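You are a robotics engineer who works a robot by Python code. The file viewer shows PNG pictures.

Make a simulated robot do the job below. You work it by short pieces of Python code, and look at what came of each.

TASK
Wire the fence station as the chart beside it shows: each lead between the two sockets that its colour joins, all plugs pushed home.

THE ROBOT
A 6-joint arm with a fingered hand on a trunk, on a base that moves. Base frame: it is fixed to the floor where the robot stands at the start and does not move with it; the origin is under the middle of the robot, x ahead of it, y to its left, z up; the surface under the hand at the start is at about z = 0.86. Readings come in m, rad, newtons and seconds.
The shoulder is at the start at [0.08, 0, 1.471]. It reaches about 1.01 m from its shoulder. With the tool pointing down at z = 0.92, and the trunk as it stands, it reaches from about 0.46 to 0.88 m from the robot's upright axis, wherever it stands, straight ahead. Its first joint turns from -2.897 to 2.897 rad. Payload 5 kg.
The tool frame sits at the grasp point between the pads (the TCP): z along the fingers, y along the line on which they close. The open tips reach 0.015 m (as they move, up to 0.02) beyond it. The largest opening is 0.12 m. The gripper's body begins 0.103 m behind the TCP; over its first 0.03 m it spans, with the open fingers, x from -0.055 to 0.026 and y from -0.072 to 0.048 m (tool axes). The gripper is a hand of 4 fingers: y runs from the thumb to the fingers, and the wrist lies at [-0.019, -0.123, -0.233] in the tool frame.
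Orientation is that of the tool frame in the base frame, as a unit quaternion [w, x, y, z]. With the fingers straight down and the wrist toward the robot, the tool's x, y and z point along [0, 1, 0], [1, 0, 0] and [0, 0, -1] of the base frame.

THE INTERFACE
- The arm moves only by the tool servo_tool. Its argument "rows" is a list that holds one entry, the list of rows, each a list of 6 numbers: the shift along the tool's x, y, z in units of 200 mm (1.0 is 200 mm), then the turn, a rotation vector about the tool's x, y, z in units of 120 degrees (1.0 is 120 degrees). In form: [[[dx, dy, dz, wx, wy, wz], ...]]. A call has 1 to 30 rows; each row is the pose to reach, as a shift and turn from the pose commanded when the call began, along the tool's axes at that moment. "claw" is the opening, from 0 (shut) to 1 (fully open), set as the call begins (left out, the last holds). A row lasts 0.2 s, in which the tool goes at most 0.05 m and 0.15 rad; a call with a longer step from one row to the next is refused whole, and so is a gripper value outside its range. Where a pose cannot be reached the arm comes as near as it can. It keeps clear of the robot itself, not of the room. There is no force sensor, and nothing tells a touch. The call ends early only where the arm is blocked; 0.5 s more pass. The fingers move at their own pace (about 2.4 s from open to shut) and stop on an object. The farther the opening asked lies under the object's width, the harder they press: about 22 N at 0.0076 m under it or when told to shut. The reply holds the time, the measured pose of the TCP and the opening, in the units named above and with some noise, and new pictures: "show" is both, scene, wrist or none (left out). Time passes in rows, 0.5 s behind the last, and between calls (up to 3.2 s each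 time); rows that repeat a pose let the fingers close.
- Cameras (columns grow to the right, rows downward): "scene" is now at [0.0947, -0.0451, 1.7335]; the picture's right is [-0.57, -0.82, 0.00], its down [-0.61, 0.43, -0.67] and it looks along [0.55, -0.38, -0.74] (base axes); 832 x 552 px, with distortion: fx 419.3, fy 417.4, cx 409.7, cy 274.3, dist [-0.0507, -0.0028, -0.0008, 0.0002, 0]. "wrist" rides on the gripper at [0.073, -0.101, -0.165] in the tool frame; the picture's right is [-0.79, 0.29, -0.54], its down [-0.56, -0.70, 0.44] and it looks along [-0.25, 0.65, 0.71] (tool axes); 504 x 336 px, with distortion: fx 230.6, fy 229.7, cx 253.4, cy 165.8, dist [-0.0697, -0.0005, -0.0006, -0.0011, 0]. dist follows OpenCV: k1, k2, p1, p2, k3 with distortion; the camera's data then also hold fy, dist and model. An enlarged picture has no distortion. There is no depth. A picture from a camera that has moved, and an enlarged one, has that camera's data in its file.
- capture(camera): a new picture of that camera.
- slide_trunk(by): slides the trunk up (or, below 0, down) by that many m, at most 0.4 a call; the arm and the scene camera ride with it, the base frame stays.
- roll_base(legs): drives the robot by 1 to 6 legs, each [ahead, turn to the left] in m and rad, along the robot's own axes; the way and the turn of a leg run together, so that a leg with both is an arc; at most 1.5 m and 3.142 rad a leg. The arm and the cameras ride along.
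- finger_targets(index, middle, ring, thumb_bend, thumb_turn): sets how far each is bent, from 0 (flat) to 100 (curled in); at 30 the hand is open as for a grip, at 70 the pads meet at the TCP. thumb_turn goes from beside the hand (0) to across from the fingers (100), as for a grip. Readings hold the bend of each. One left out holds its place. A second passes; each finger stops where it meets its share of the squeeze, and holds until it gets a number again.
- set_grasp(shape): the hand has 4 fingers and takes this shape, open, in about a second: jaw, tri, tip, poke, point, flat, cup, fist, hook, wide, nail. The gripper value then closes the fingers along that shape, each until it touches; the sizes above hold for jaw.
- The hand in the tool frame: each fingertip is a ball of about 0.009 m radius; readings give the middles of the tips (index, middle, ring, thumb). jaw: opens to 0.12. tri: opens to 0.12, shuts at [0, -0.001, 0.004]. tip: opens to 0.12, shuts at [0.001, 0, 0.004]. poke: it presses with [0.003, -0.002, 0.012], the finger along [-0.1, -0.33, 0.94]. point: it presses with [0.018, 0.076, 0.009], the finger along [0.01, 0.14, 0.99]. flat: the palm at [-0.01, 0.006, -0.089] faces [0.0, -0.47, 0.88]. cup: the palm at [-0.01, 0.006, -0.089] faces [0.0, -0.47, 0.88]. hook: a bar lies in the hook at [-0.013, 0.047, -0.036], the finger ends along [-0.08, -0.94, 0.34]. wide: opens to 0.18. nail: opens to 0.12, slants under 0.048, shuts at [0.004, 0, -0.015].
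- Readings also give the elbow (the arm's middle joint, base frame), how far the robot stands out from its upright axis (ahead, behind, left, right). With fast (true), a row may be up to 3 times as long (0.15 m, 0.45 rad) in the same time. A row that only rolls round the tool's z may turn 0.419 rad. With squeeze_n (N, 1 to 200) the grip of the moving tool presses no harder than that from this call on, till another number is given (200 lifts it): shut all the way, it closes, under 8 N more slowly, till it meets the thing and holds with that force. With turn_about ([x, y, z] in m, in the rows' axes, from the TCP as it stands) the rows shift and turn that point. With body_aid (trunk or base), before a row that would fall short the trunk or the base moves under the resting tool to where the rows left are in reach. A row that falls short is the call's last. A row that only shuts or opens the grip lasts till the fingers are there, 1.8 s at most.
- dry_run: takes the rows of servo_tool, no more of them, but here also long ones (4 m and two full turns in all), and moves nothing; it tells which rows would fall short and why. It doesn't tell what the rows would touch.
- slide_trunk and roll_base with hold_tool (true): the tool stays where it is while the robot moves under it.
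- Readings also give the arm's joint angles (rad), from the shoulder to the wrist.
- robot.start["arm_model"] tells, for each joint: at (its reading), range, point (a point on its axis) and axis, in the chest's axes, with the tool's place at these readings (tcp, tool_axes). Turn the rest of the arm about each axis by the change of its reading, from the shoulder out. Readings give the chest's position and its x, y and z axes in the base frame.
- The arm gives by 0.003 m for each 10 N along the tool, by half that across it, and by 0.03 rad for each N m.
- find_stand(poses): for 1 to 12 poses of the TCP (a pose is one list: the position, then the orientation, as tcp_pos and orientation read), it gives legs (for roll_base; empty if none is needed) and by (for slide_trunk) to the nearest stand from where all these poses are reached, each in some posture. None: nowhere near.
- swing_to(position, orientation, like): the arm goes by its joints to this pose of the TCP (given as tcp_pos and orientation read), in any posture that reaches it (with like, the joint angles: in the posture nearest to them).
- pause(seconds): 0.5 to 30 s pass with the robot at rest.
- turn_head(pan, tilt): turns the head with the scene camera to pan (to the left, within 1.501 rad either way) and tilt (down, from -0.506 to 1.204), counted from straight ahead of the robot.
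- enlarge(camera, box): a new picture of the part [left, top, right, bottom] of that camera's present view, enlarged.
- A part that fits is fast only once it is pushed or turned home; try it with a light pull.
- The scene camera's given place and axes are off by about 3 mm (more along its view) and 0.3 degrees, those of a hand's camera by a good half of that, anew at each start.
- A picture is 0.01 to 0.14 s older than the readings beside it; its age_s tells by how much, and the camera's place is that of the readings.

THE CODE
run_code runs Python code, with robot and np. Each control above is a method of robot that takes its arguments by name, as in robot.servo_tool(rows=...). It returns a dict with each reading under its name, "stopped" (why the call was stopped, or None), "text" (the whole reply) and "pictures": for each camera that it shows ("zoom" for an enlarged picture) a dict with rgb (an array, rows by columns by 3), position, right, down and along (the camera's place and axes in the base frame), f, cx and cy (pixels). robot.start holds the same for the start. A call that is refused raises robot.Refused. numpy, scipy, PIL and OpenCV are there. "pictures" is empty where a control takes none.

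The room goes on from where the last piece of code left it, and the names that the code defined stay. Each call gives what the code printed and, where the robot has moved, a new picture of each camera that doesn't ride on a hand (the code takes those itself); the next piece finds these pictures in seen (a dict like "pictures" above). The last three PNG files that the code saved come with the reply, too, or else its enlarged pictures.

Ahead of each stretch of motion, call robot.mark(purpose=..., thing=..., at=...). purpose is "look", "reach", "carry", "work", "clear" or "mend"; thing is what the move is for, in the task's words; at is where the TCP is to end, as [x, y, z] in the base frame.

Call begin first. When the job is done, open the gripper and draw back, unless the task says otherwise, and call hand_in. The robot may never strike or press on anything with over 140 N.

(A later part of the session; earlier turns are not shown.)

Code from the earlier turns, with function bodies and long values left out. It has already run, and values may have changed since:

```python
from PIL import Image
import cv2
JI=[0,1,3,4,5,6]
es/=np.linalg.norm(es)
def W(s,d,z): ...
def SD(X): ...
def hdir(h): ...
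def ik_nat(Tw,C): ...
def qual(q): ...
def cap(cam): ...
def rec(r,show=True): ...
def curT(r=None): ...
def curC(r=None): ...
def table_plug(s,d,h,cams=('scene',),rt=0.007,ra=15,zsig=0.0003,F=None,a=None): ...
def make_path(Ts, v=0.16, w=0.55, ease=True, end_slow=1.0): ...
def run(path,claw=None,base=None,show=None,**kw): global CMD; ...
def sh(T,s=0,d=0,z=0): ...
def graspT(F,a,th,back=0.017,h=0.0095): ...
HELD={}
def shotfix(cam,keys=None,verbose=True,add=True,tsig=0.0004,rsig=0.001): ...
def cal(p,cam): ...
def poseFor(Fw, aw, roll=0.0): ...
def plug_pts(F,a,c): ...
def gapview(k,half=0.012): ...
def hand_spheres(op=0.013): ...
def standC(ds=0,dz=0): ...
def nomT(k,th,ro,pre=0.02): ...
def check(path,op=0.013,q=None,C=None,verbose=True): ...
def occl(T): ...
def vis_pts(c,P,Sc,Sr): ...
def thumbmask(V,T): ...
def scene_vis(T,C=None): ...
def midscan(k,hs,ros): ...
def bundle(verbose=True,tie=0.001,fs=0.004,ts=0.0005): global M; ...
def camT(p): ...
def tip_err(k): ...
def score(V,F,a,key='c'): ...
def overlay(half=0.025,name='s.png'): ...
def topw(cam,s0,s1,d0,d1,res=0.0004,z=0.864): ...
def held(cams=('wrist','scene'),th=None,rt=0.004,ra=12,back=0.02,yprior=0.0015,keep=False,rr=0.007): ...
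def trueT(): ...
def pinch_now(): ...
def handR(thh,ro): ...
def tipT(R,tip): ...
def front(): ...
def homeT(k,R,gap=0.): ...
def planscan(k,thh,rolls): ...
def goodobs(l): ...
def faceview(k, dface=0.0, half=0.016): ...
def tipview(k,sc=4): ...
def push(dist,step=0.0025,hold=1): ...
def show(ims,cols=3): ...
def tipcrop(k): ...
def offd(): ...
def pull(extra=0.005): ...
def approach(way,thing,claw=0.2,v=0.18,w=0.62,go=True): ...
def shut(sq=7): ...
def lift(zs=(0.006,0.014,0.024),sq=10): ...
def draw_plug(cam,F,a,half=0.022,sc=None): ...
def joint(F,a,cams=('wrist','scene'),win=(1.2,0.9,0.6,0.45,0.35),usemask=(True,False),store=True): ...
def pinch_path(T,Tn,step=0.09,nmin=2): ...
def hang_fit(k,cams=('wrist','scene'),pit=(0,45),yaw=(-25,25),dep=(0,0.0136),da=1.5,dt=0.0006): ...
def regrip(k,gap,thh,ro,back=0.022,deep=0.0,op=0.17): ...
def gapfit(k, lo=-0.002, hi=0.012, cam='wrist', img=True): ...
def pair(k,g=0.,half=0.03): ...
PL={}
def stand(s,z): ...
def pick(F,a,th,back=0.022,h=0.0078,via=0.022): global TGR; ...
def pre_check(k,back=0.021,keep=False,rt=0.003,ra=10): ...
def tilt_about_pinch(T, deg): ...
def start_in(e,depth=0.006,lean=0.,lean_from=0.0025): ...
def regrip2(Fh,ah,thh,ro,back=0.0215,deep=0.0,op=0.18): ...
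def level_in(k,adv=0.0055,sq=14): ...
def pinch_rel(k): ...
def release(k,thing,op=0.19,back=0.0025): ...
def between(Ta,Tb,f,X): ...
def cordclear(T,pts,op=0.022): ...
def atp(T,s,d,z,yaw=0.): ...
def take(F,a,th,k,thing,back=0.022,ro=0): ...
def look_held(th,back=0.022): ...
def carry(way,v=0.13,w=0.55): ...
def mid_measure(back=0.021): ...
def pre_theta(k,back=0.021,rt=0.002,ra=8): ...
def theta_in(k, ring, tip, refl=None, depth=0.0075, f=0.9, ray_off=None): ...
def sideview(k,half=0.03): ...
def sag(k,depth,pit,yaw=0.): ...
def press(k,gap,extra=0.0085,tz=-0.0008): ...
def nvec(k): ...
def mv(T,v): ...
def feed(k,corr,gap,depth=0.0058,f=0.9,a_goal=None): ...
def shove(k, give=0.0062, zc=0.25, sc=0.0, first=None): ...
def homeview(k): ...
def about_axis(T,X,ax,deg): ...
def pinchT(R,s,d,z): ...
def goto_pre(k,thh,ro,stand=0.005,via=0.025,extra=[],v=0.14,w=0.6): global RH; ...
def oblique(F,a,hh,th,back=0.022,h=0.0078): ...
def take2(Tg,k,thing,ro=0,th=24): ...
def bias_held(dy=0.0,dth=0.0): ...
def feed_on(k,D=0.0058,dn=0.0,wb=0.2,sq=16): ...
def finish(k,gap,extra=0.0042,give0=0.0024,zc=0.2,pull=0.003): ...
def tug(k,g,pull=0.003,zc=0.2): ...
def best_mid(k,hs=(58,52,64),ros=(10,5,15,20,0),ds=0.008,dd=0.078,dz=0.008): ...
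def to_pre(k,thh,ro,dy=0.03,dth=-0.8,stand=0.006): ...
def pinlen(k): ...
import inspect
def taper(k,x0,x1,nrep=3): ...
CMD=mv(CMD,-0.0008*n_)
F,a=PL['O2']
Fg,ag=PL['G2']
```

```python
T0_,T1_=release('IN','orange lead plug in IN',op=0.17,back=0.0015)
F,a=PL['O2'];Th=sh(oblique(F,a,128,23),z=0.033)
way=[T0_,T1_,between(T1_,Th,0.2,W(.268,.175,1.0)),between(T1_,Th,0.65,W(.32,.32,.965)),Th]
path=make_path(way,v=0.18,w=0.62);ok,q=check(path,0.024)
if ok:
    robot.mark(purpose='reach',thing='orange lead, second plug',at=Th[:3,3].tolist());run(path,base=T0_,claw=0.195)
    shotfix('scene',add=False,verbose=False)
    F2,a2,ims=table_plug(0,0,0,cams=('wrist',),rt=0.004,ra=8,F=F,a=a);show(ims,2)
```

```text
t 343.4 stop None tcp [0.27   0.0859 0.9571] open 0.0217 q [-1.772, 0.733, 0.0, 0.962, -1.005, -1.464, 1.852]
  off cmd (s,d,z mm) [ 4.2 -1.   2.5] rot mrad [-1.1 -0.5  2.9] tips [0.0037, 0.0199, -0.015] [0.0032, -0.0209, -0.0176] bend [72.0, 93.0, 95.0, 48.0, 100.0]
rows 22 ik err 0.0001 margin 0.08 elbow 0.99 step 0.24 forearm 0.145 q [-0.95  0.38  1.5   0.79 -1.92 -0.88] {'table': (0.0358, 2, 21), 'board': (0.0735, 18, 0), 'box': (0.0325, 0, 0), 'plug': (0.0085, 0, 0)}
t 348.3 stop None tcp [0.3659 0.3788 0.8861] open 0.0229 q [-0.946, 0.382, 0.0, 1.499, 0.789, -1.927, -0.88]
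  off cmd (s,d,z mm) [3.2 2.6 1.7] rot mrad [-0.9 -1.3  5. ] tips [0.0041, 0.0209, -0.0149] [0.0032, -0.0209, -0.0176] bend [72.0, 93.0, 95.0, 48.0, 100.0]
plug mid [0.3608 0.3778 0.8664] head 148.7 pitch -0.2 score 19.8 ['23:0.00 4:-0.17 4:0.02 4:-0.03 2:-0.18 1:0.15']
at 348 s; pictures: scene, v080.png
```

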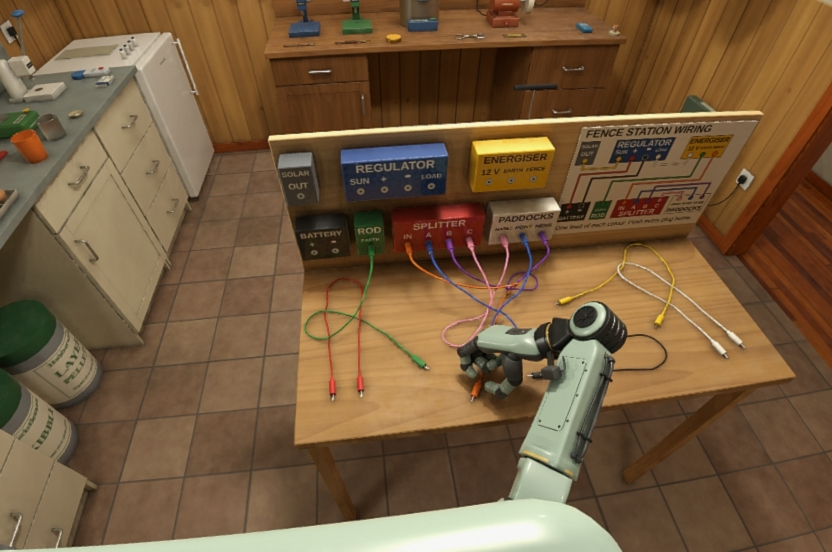

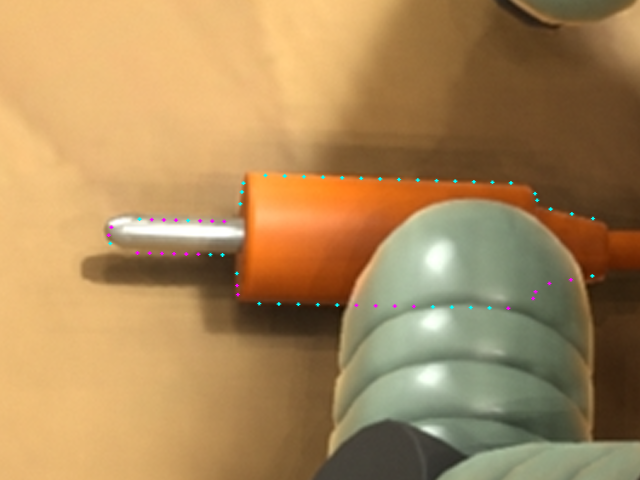

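```python
k='FENCE'
ok=take2(oblique(F2,a2,131,23),k,'orange lead, second plug',ro=0)
print(ok)
if ok: look_held(23)
```

```text
rows 4 ik err 0.0000 margin 0.09 elbow 1.38 step 0.04 forearm 0.122 q [-0.96  0.39  1.38  0.76 -1.88 -0.99] {'table': (0.0028, 2, 3), 'board': (0.2824, 9, 3), 'box': (0.2386, 9, 3), 'plug': (0.2023, 9, 1)}
t 349.4 stop None tcp [0.3612 0.3755 0.854 ] open 0.0236 q [-0.967, 0.396, 0.0, 1.382, 0.761, -1.883, -0.983]
  off cmd (s,d,z mm) [-1.3  0.9  2.6] rot mrad [ 7.3 -0.2 -1.5] tips [0.0041, 0.0209, -0.0149] [0.0032, -0.0209, -0.0176] bend [72.0, 93.0, 95.0, 48.0, 100.0]
 pinch height 10.6
t 350.5 stop None tcp [0.3612 0.3749 0.8543] open 0.0108 q [-0.967, 0.396, 0.0, 1.386, 0.761, -1.883, -0.983]
  tips [0.005, 0.0125, -0.0149] [0.004, -0.0168, -0.0171] bend [74.0, 93.0, 95.0, 48.0, 100.0]
 tips apart 29.4
t 351.6 stop None tcp [0.3626 0.3756 0.8764] open 0.0052 q [-0.967, 0.403, 0.0, 1.442, 0.777, -1.929, -0.935]
  off cmd (s,d,z mm) [0.  0.9 1. ] rot mrad [ 4.  -0.8  0.6] tips [0.0048, 0.0102, -0.0142] [0.0029, -0.0158, -0.017] bend [75.0, 99.0, 100.0, 48.0, 100.0]
True
 held tip [35.  -2.6  4.1] a [ 0.917 -0.123  0.379] theta 22.5 front 22.8 off axis [-2.2  1.7  5.9] a.y -0.015 tips 26.2 ['20:-0.07 16:0.03 4:-0.01 6:-0.01 2:0.04 2:0.18']
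at 352 s; pictures: scene, v081.png
```

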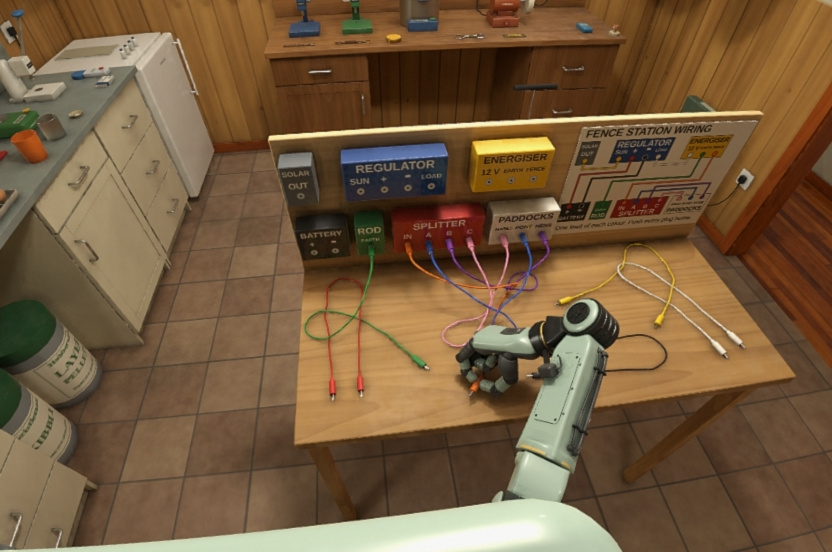

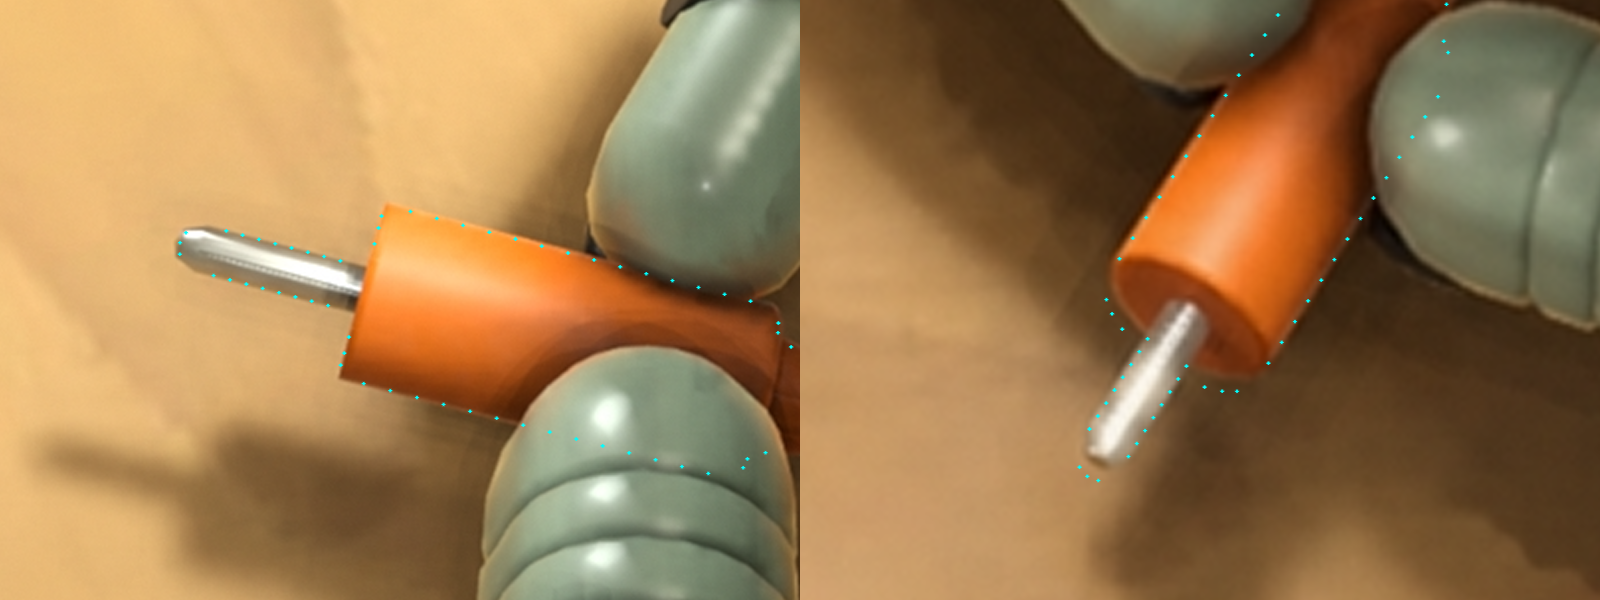

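```python
F,a=mid_measure(0.022);print(HELD,pinch_now())
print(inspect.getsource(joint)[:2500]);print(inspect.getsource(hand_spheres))
```

```text
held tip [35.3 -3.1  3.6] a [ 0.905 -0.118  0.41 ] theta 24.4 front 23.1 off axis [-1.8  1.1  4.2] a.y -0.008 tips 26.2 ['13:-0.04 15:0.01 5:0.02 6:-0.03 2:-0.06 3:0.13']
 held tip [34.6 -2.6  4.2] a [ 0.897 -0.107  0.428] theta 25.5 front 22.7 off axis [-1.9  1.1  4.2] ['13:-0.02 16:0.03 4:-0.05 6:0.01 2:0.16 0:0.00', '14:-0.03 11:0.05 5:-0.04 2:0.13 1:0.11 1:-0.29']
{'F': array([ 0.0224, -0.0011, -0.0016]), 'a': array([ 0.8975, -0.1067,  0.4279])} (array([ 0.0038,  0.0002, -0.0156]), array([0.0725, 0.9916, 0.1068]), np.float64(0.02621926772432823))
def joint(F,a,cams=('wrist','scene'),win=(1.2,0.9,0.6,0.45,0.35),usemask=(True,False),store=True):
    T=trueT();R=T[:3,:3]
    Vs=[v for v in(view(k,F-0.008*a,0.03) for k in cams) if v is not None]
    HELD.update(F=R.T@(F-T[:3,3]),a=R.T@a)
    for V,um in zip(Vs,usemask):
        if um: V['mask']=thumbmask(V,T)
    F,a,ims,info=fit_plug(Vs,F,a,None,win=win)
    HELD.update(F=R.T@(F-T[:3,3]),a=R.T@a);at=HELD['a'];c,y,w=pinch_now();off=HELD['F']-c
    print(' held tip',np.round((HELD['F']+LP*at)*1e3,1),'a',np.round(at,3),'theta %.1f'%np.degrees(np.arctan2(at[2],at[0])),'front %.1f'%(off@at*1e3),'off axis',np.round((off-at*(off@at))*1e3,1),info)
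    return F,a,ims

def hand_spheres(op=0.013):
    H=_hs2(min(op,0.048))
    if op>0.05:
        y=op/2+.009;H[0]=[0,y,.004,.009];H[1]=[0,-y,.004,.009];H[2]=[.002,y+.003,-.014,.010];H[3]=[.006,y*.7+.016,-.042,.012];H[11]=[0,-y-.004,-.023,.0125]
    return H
at 352 s; pictures: v082.png
```

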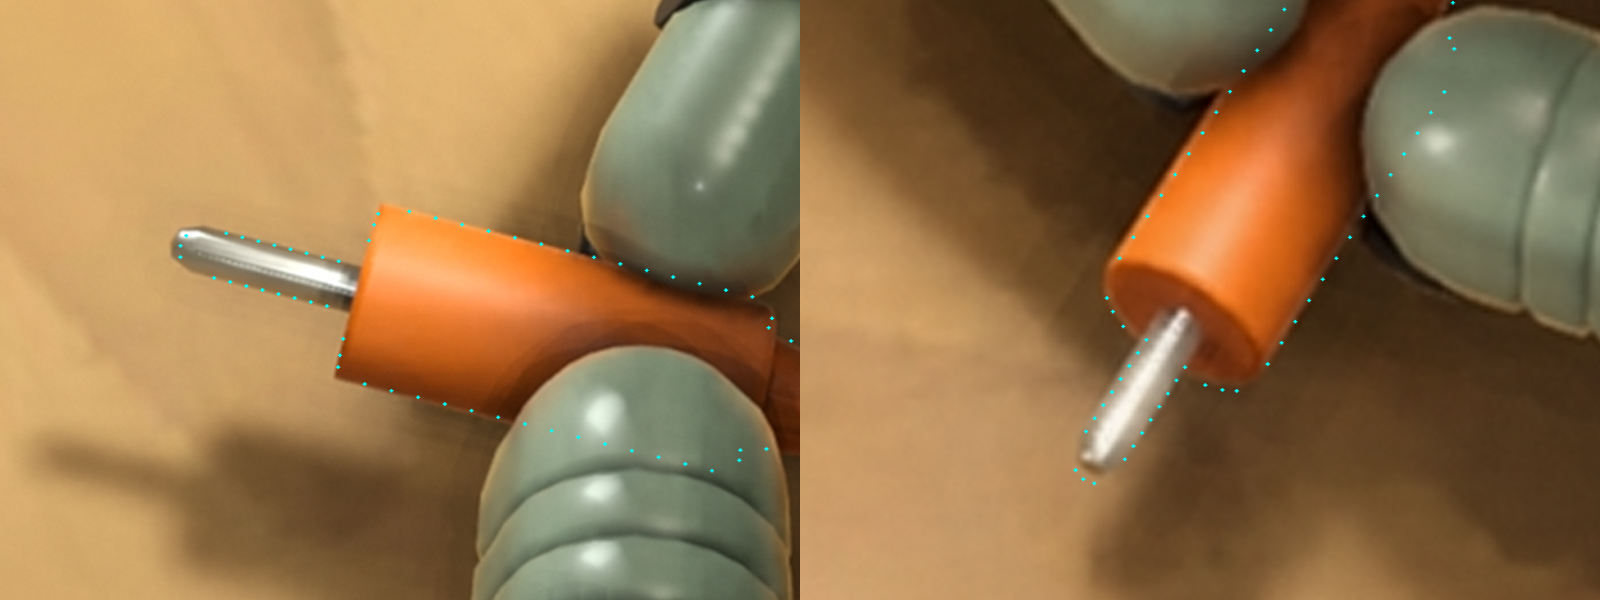

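```python
SCAM=cap('scene')['position'];Tm=best_mid(k)
E1=poseFor(W(.43,.375,.935),hdir(112),0);E2=poseFor(W(.535,.27,1.04),hdir(80),3)
if Tm is not None:
    robot.mark(purpose='carry',thing='orange lead, second plug, to FENCE',at=nomT(k,24,0)[:3,3].tolist())
    if carry([E1,E2,Tm],v=0.13): F,a=mid_measure(0.022)
```

```text
mid [52.    10.     0.012 33.164  0.388]
rows 21 ik err 0.0000 margin 0.09 elbow 1.24 step 0.10 forearm 0.141 q [-1.    0.95  1.24  0.23 -1.62  0.46] {'table': (0.0279, 2, 0), 'board': (0.0935, 3, 20), 'box': (0.0589, 3, 20), 'plug': (0.1479, 2, 15)}
t 356.3 stop None tcp [0.5486 0.14   1.1299] open 0.0049 q [-1.005, 0.951, 0.0, 1.244, 0.236, -1.625, 0.459]
  off cmd (s,d,z mm) [-1.6 -2.3  2.3] rot mrad [ 1.3  2.8 -4.4] tips [0.0048, 0.0106, -0.0145] [0.0044, -0.0149, -0.0155] bend [75.0, 99.0, 100.0, 48.0, 100.0]
 held tip [38.6  1.3 -2.6] a [0.942 0.085 0.324] theta 19.0 front 22.5 off axis [ 0.  -2.6  0.7] a.y 0.113 tips 25.5 ['14:0.06 6:0.03 0:0.00 6:0.01 2:-0.02 3:-0.10']
 held tip [39.   0.3 -4.1] a [ 0.987 -0.014  0.159] theta 9.2 front 22.1 off axis [-0.8 -0.1  5.2] ['19:0.04 6:-0.01 4:0.09 6:-0.06 2:-0.08 3:-0.09', '12:-0.01 12:0.09 1:-0.10 6:0.06 0:0.00 3:0.07']
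at 356 s; pictures: scene, v083.png
```

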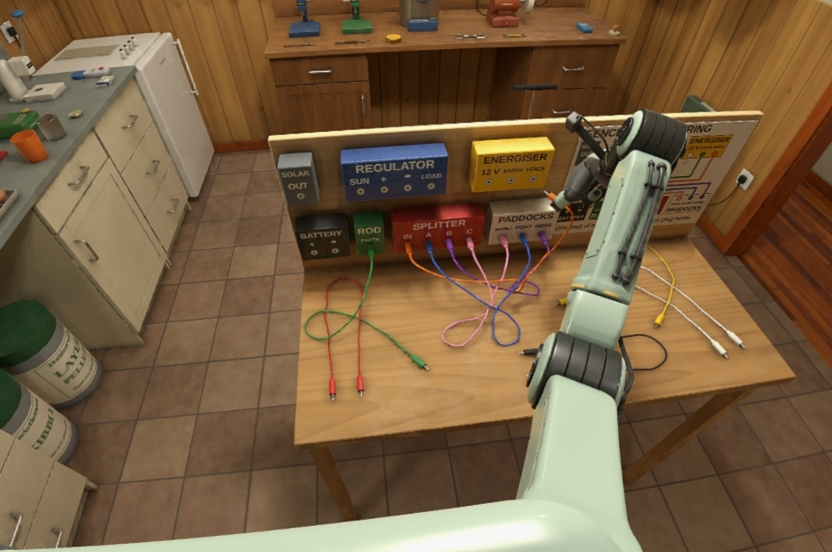

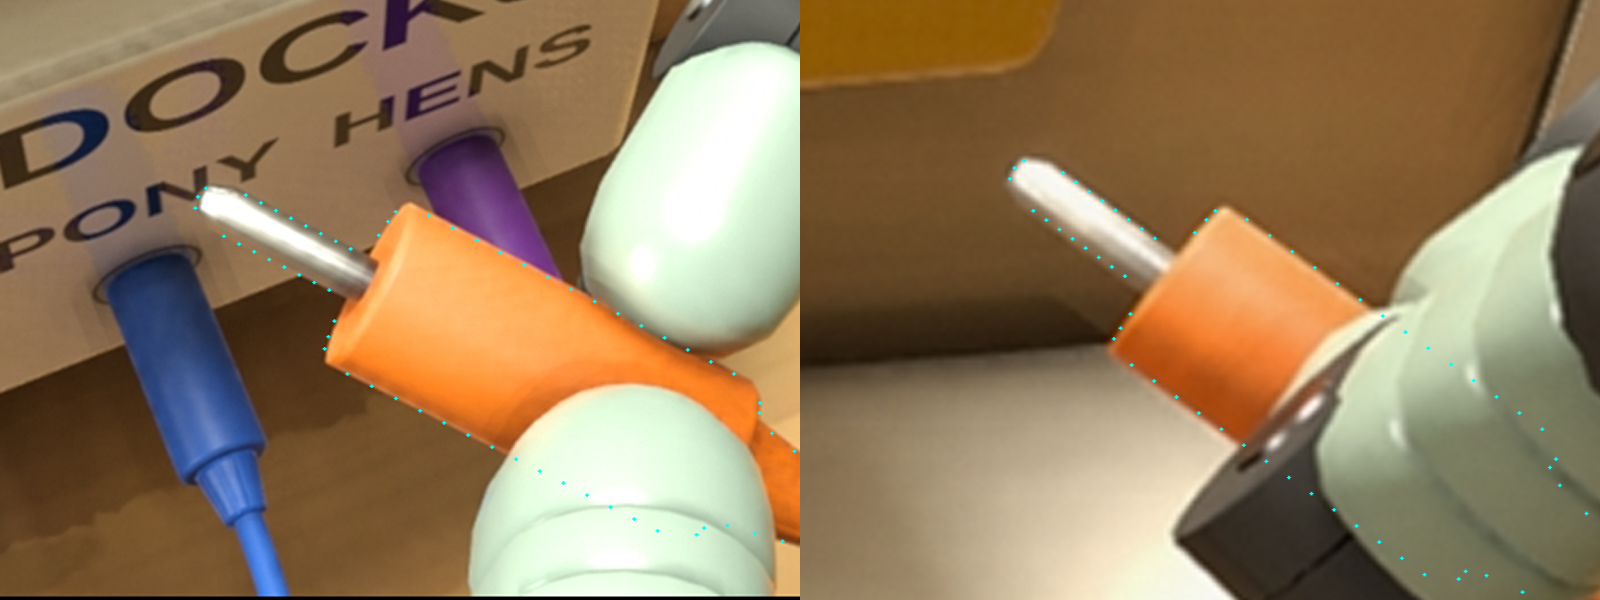

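```python
planscan(k,23,(0,8))
ok=to_pre(k,23,5,dy=0.015,dth=-0.5)
if ok: e=pre_theta(k,0.022)
```

```text
23 0 cam [0.417 0.074 1.312] {'board': (0.0674, 0), 'box': (0.0214, 0), 'plug': (0.1501, 0)} ik 0.47 0.46
23 8 cam [0.443 0.074 1.326] {'board': (0.0674, 0), 'box': (0.0214, 0), 'plug': (0.1474, 0)} ik 0.42 0.40
rows 13 ik err 0.0000 margin 0.35 elbow 1.16 step 0.14 forearm 0.247 q [-1.27  0.95  1.16 -0.43 -1.58  1.29] {'table': (0.2599, 2, 10), 'board': (0.0796, 0, 12), 'box': (0.0336, 0, 12), 'plug': (0.1401, 0, 12)}
t 359.3 stop None tcp [0.5285 0.088  1.1107] open 0.0048 q [-1.264, 0.955, 0.0, 1.155, -0.431, -1.574, 1.293]
  off cmd (s,d,z mm) [ 2.2 -2.2 -0.5] rot mrad [-3.5  3.1 -0.2] tips [0.0043, 0.0099, -0.0132] [0.0044, -0.0149, -0.0155] bend [75.0, 99.0, 100.0, 48.0, 100.0]
 fix wrist [] [0. 0. 0. 0. 0. 0.] rms 0.00
 held tip [38.6 -0.1 -3.4] a [ 0.984 -0.019  0.177] theta 10.2 front 22.0 off axis [-0.8  0.1  4.7] a.y -0.006 tips 24.9 ['16:-0.08 15:0.04 4:0.02 6:-0.04 1:-0.30 3:0.03']
 tip - socket (s,d,z) mm [-1.76  3.51 -1.94] axis: right 0.0 up 12.9 deg
 tipview: 25 px/mm; graze 10.3 deg; n [0.89 0.45] ray [ 0.45 -0.88]
at 359 s; pictures: scene, v084.png
```

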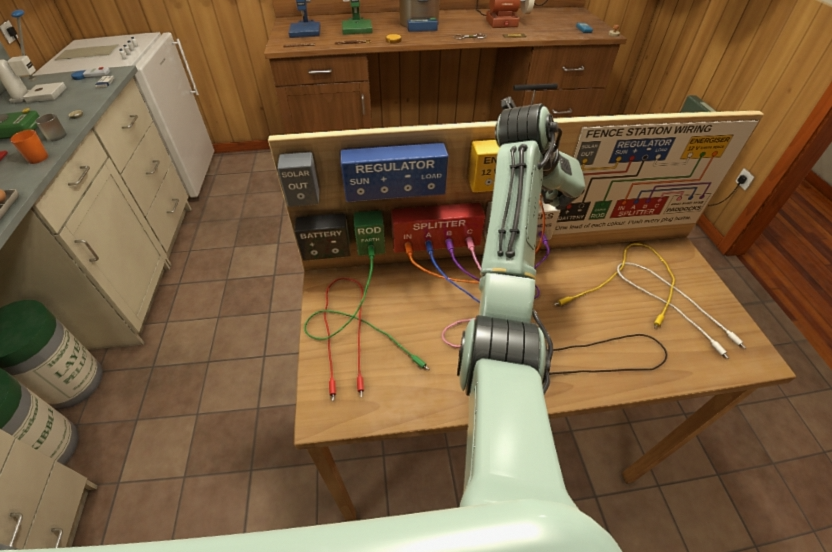

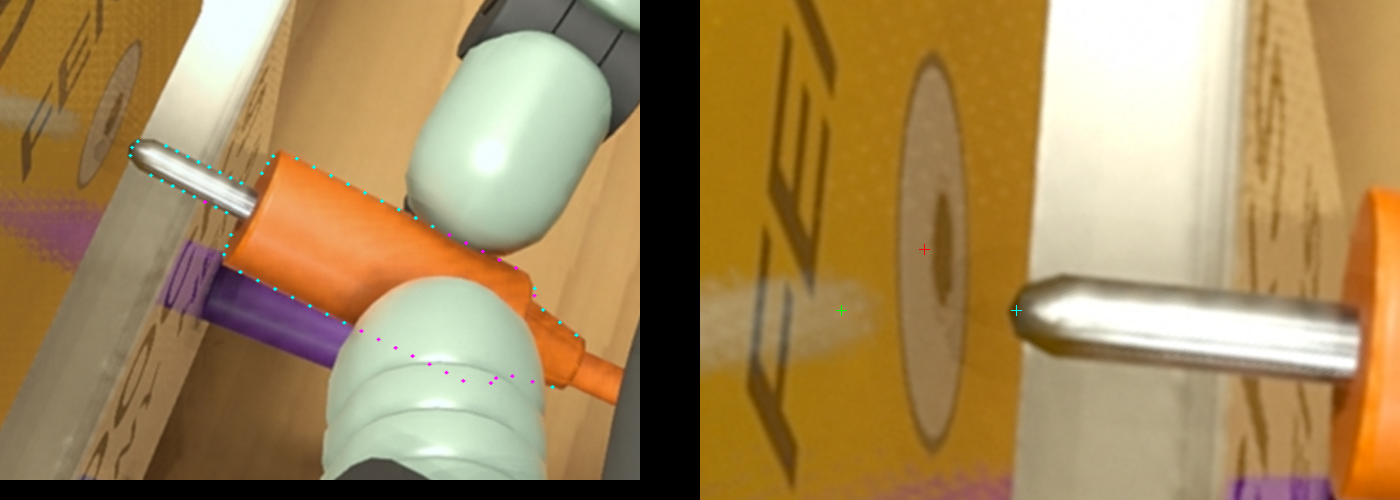

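```python
ok=theta_in(k,(232,252),(308,311),ray_off=0.0007,depth=0.0024,f=0.35)
show([sideview(k)],1)
```

```text
lateral -2.36 along ray 0.70 gap 2.91
rows 5 ik err 0.0000 margin 0.39 elbow 1.04 step 0.05 forearm 0.271 q [-1.27  1.03  1.04 -0.45 -1.6   1.27] {'table': (0.2627, 2, 0), 'board': (0.0745, 0, 4), 'box': (0.0285, 0, 4), 'plug': (0.1428, 0, 0)}
t 360.8 stop None tcp [0.5315 0.0859 1.1154] open 0.0049 q [-1.269, 1.031, 0.0, 1.03, -0.456, -1.597, 1.274]
  off cmd (s,d,z mm) [ 3.5 -0.4 -0.2] rot mrad [-3.3  2.2 -0.7] tips [0.005, 0.0106, -0.0148] [0.0044, -0.0149, -0.0155] bend [75.0, 99.0, 100.0, 48.0, 100.0]
at 361 s; pictures: scene, v085.png
```

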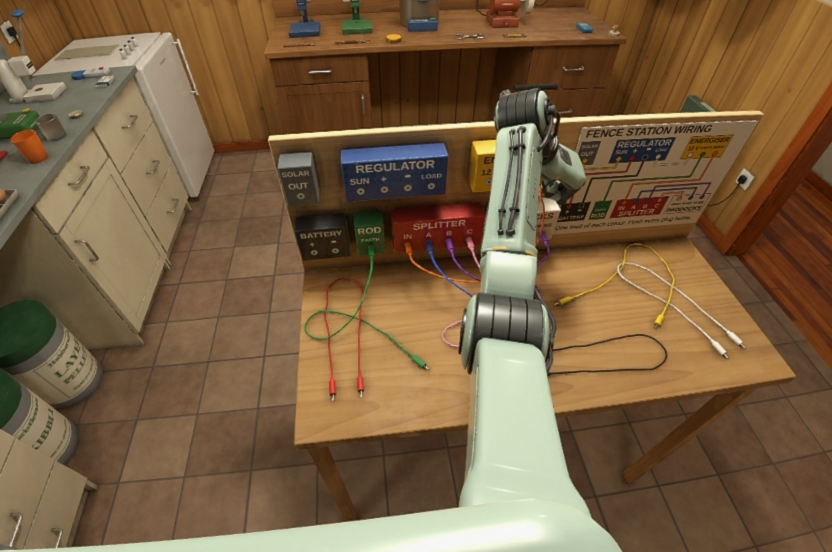

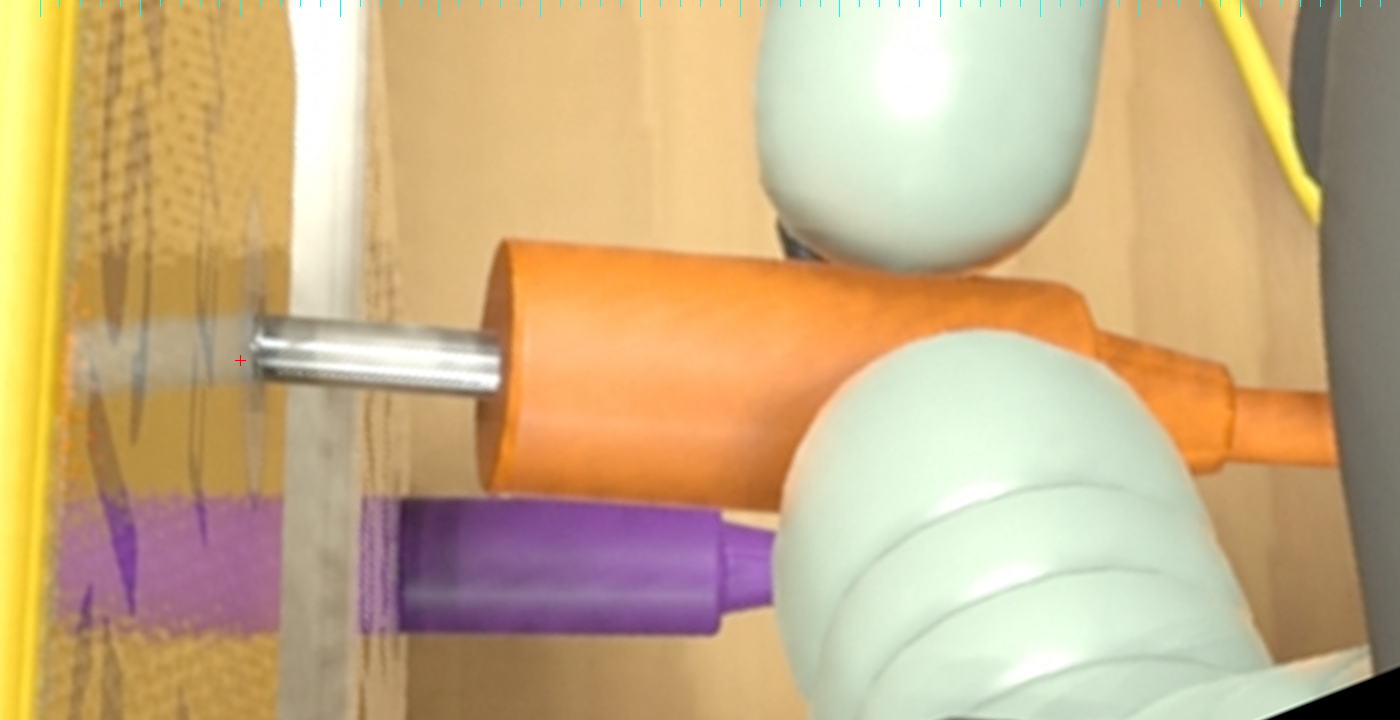

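```python
Tb=CMD
r=run([sh(Tb,d=-x*1e-3,z=z*1e-3) for x,z in((1.2,1.0),(2.2,2.7),(3.4,4.1),(5.0,4.5),(6.6,4.3))],base=CMD,claw=0.0,squeeze_n=16)
print(pinch_now())
show([sideview(k)],1)
```

```text
t 362.1 stop None tcp [0.5326 0.0802 1.1194] open 0.0035 q [-1.271, 1.054, 0.0, 0.997, -0.456, -1.588, 1.283]
  off cmd (s,d,z mm) [ 4.6  0.6 -0.5] rot mrad [-3.6  2.3  1.3] tips [0.0054, 0.0102, -0.0141] [0.003, -0.0147, -0.0154] bend [75.0, 100.0, 100.0, 48.0, 100.0]
(array([ 0.0042,  0.0008, -0.0147]), array([0.0958, 0.994 , 0.0519]), np.float64(0.025049151682242653))
at 362 s; pictures: scene, v086.png
```

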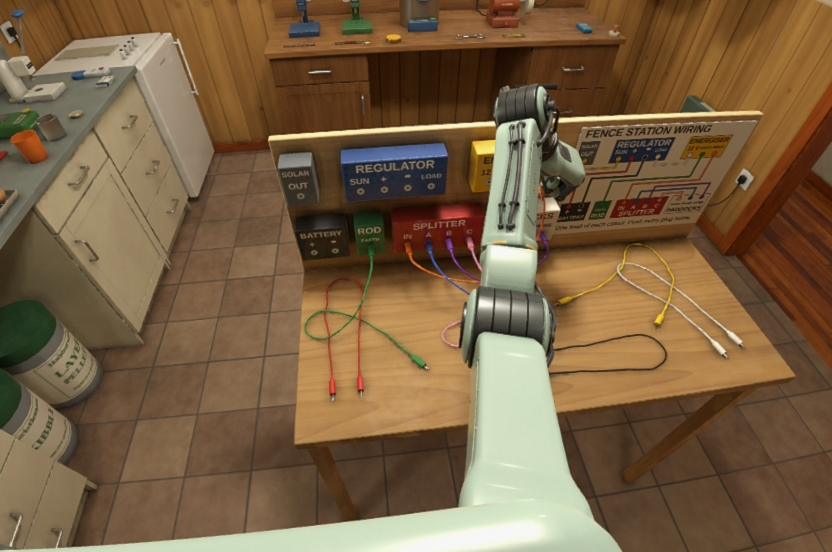

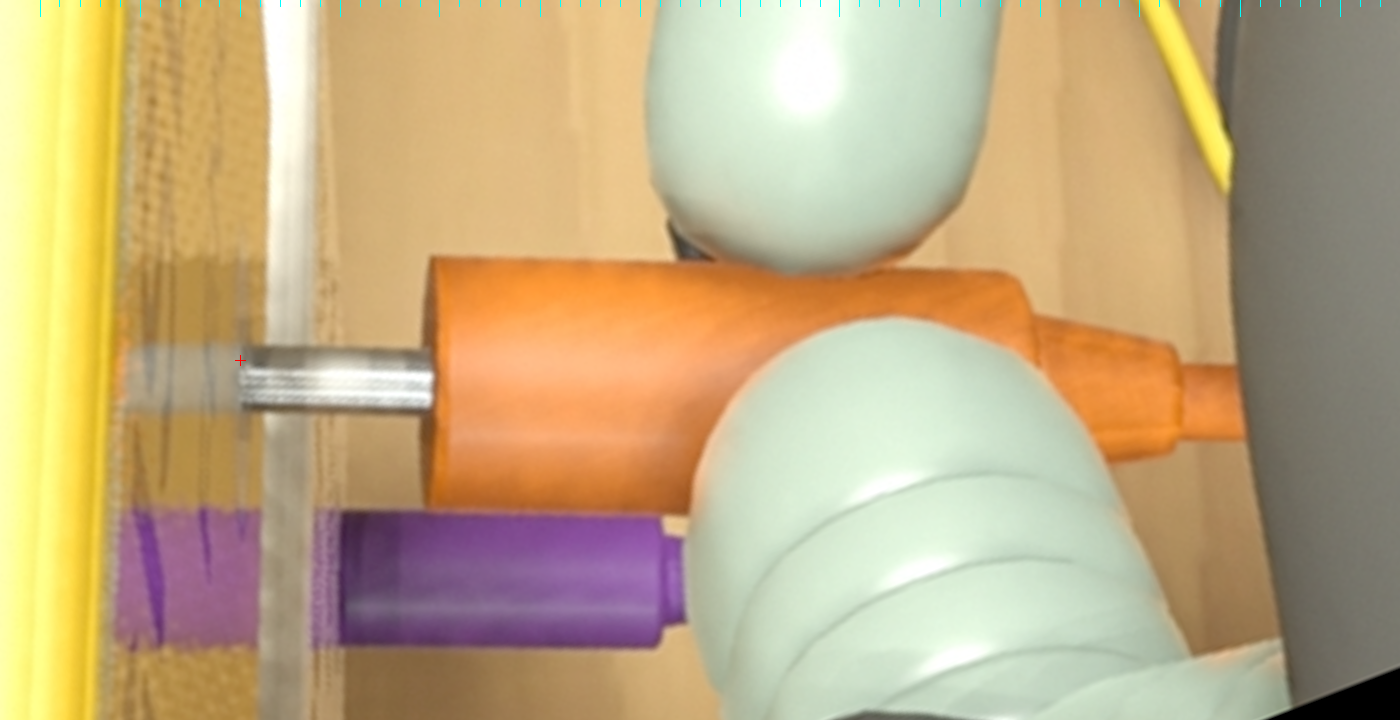

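```python
Fh,ah=sag(k,0.0042,6); Tn=regrip2(Fh,ah,25,5,back=0.0385,deep=-0.0018,op=0.16)
print(pinch_now(),np.round(pinch_rel(k)*1e3,1),np.round([nvec(k)[0]@es,nvec(k)[0][2]],2),np.round([nvec(k)[1]@es,nvec(k)[1][2]],2))
show([sideview(k)],1)
```

```text
rows 4 ik err 0.0000 margin 0.41 elbow 1.06 step 0.07 forearm 0.247 q [-1.26  0.92  1.22 -0.42 -1.58  1.3 ] {'table': (0.2589, 2, 3), 'board': (0.0716, 0, 0), 'box': (0.0256, 0, 0), 'plug': (0.1399, 0, 3)}
t 364.6 stop None tcp [0.5298 0.0937 1.1128] open 0.0205 q [-1.255, 0.925, 0.0, 1.215, -0.419, -1.574, 1.292]
  off cmd (s,d,z mm) [ 3.3 -0.3  1.8] rot mrad [-3.4  1.  -0.4] tips [0.0041, 0.0188, -0.0153] [0.0032, -0.0202, -0.0163] bend [72.0, 93.0, 95.0, 48.0, 100.0]
 pinch [ 0.2 46.4 -2. ] goal [ 0.2 47.8 -3.2]
(array([ 0.0037,  0.0023, -0.0158]), array([0.0231, 0.9994, 0.0256]), np.float64(0.039023198228745934)) [ 0.2 46.4 -2. ] [0.9  0.44] [ 0.44 -0.9 ]
at 365 s; pictures: scene, v087.png
```

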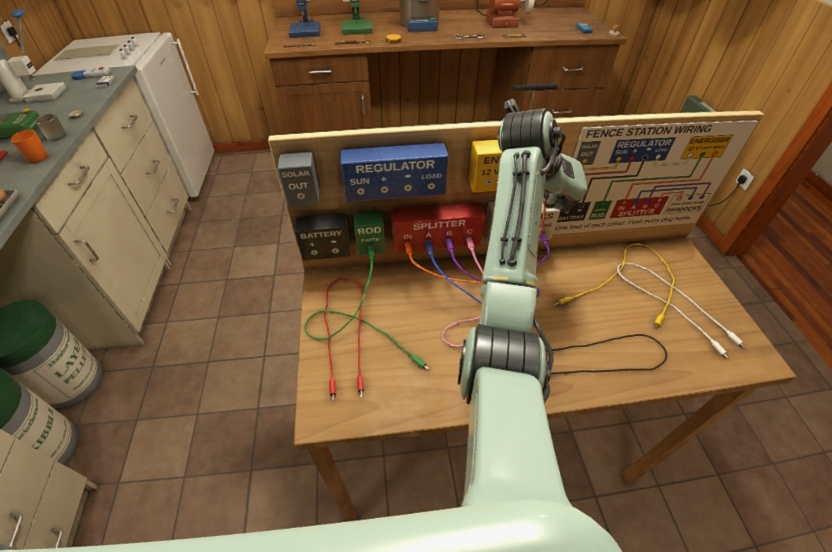

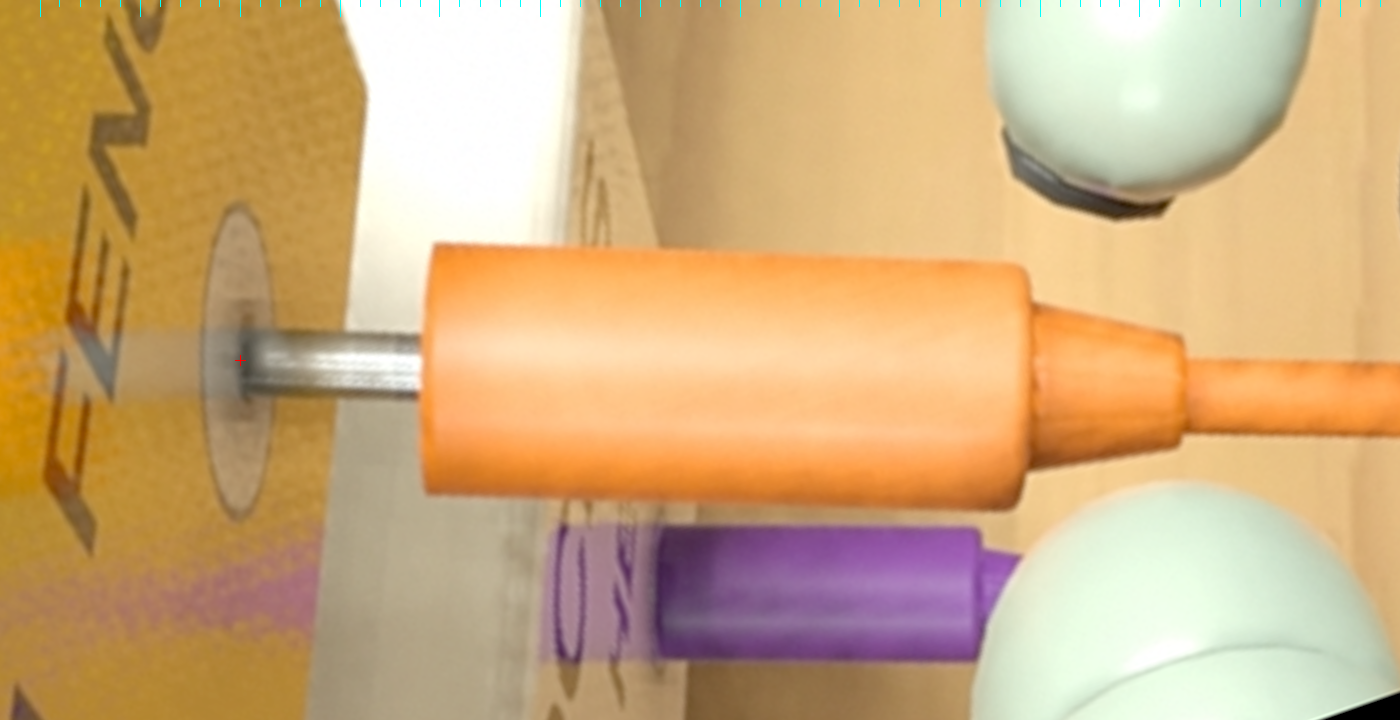

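```python
Tb=CMD
r=run([sh(Tb,s=0.0001,d=0.0012,z=-0.0006)]*3,base=CMD,claw=0.0,squeeze_n=12)
print(pinch_now(),np.round(pinch_rel(k)*1e3,1))
show([sideview(k)],1)
```

```text
t 365.7 stop None tcp [0.5316 0.0951 1.1118] open 0.0007 q [-1.255, 0.925, 0.0, 1.216, -0.419, -1.576, 1.29]
  off cmd (s,d,z mm) [ 5.1 -0.   1.4] rot mrad [-3.9 -2.9 -0.3] tips [0.0047, 0.0091, -0.014] [0.0029, -0.0139, -0.0159] bend [75.0, 93.0, 95.0, 49.0, 100.0]
(array([ 0.0038,  0.0006, -0.015 ]), array([0.0778, 0.9936, 0.0821]), np.float64(0.023148434072308217)) [ 0.9 47.1 -2.3]
at 366 s; pictures: scene, v088.png
```

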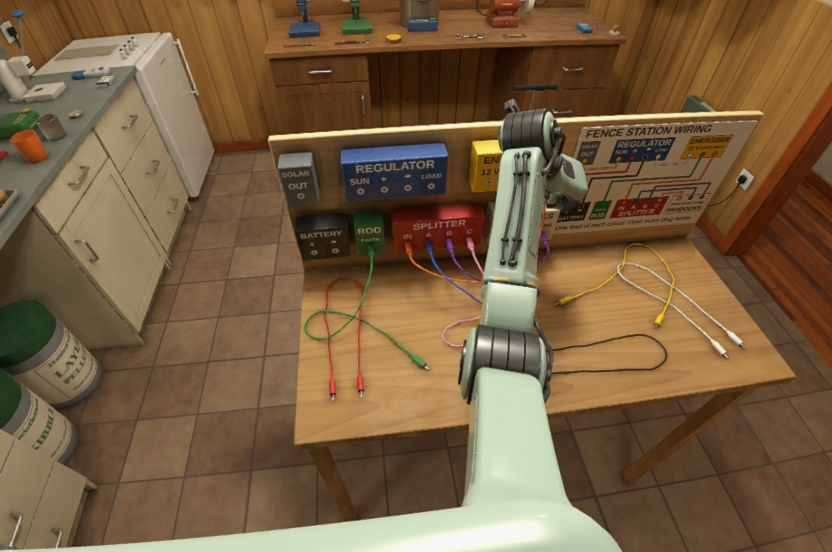

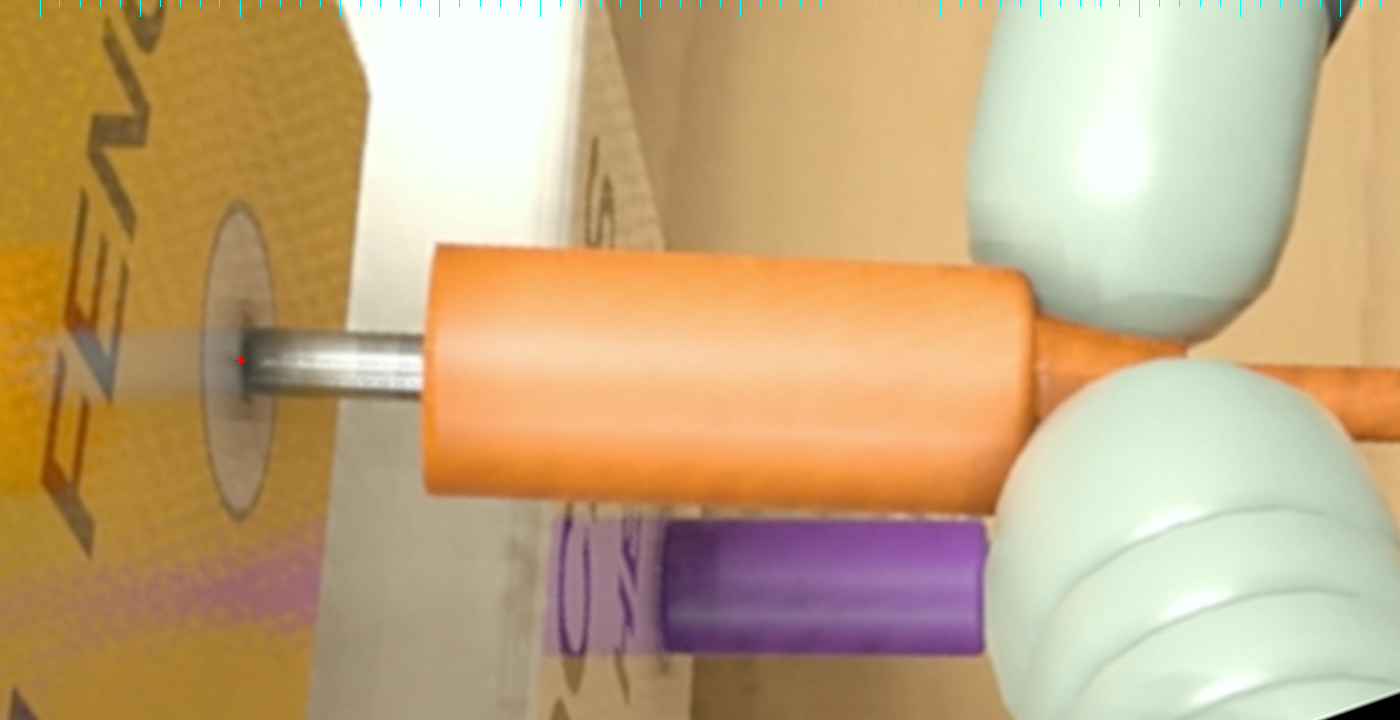

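```python
Tb=CMD
r=run([sh(Tb,d=-0.007*x,s=-0.0003*f,z=0.0034*f) for x,f in((0.1,0.45),(0.35,0.85),(0.68,1),(1,1))],base=CMD,claw=0.0,squeeze_n=14)
print(pinch_now(),np.round(pinch_rel(k)*1e3,1))
show([sideview(k)],1)
```

```text
t 366.9 stop None tcp [0.533  0.0921 1.1154] open 0.0008 q [-1.257, 0.942, 0.0, 1.185, -0.421, -1.567, 1.297]
  off cmd (s,d,z mm) [6.8 3.9 1.6] rot mrad [-1.7 -1.2  0.1] tips [0.0052, 0.009, -0.014] [0.0022, -0.0133, -0.0158] bend [75.0, 100.0, 100.0, 49.0, 100.0]
(array([ 0.0037,  0.0009, -0.0149]), array([0.1329, 0.9879, 0.0797]), np.float64(0.02257277120780699)) [ 2.1 43.3  0.1]
at 367 s; pictures: scene, v089.png
```

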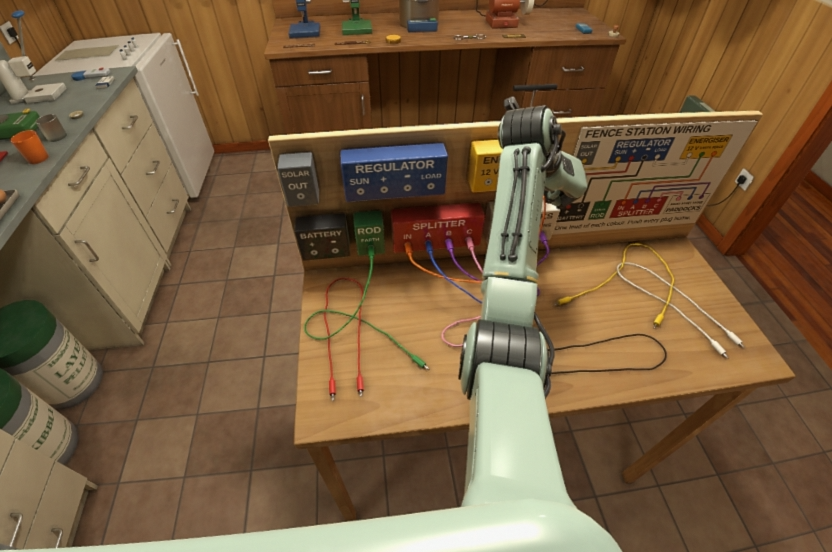

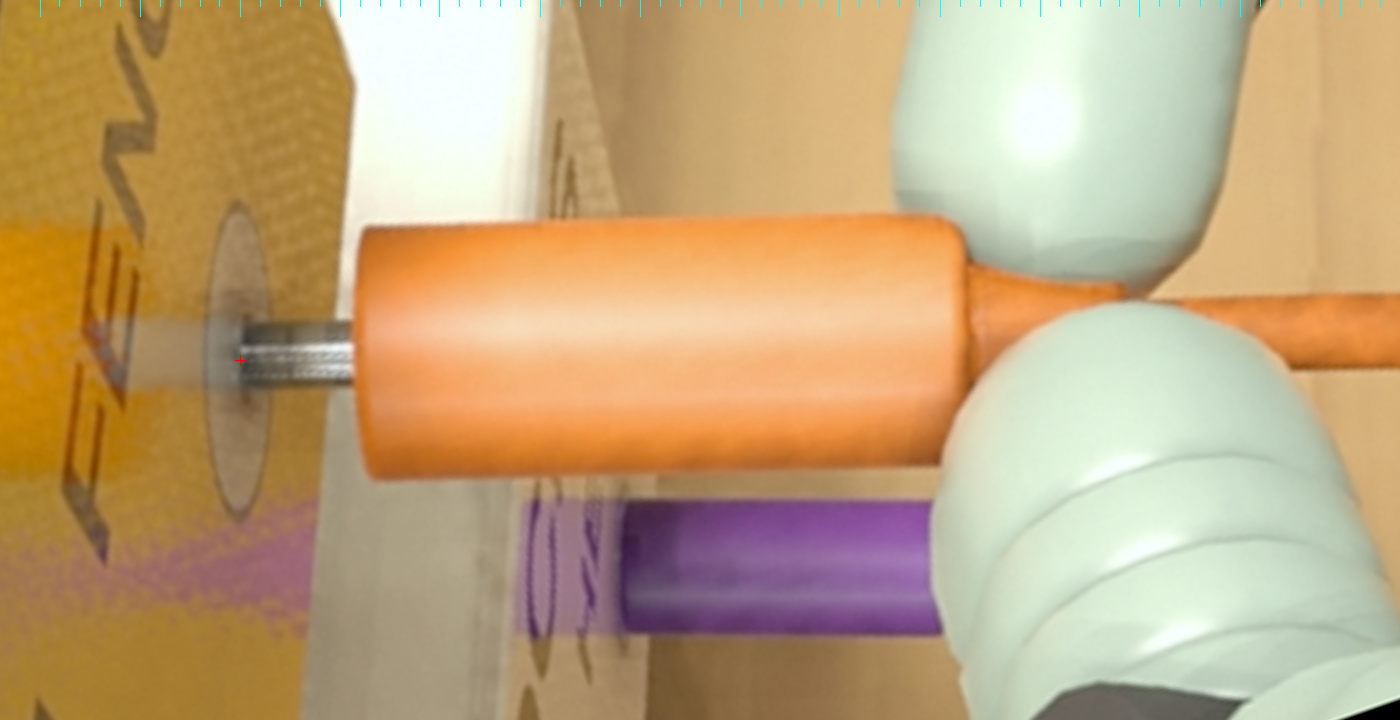

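```python
n_,_=nvec(k);CMD=mv(CMD,-0.0018*n_)
g=finish(k,0.0064);im=sideview(k)
if g>0.005: tug(k,g)
show([cv2.resize(x,None,fx=0.6,fy=0.6,interpolation=cv2.INTER_AREA) for x in (im,sideview(k))],2)
```

```text
t 368.1 stop None tcp [0.5339 0.087  1.1141] open 0.0014 q [-1.258, 0.958, 0.0, 1.143, -0.424, -1.55, 1.311]
  off cmd (s,d,z mm) [9.3 9.4 1.9] rot mrad [-5.2 -2.8  5.5] tips [0.0067, 0.0082, -0.0148] [0.0014, -0.0125, -0.0184] bend [75.0, 100.0, 100.0, 48.0, 100.0]
 pinch [ 3.4 39.5  0.3] give 9.1 tips 21.7
t 368.9 stop None tcp [0.5301 0.0881 1.1153] open 0.0014 q [-1.257, 0.942, 0.0, 1.19, -0.421, -1.569, 1.299]
  off cmd (s,d,z mm) [ 5.6 -1.6  1.3] rot mrad [-3.9 -2.9 -0.3] tips [0.0048, 0.0077, -0.0148] [0.0026, -0.0132, -0.017] bend [75.0, 100.0, 100.0, 49.0, 100.0]
 pinch [ 1.2 41.4  1.2]
at 369 s; pictures: scene, v090.png
```

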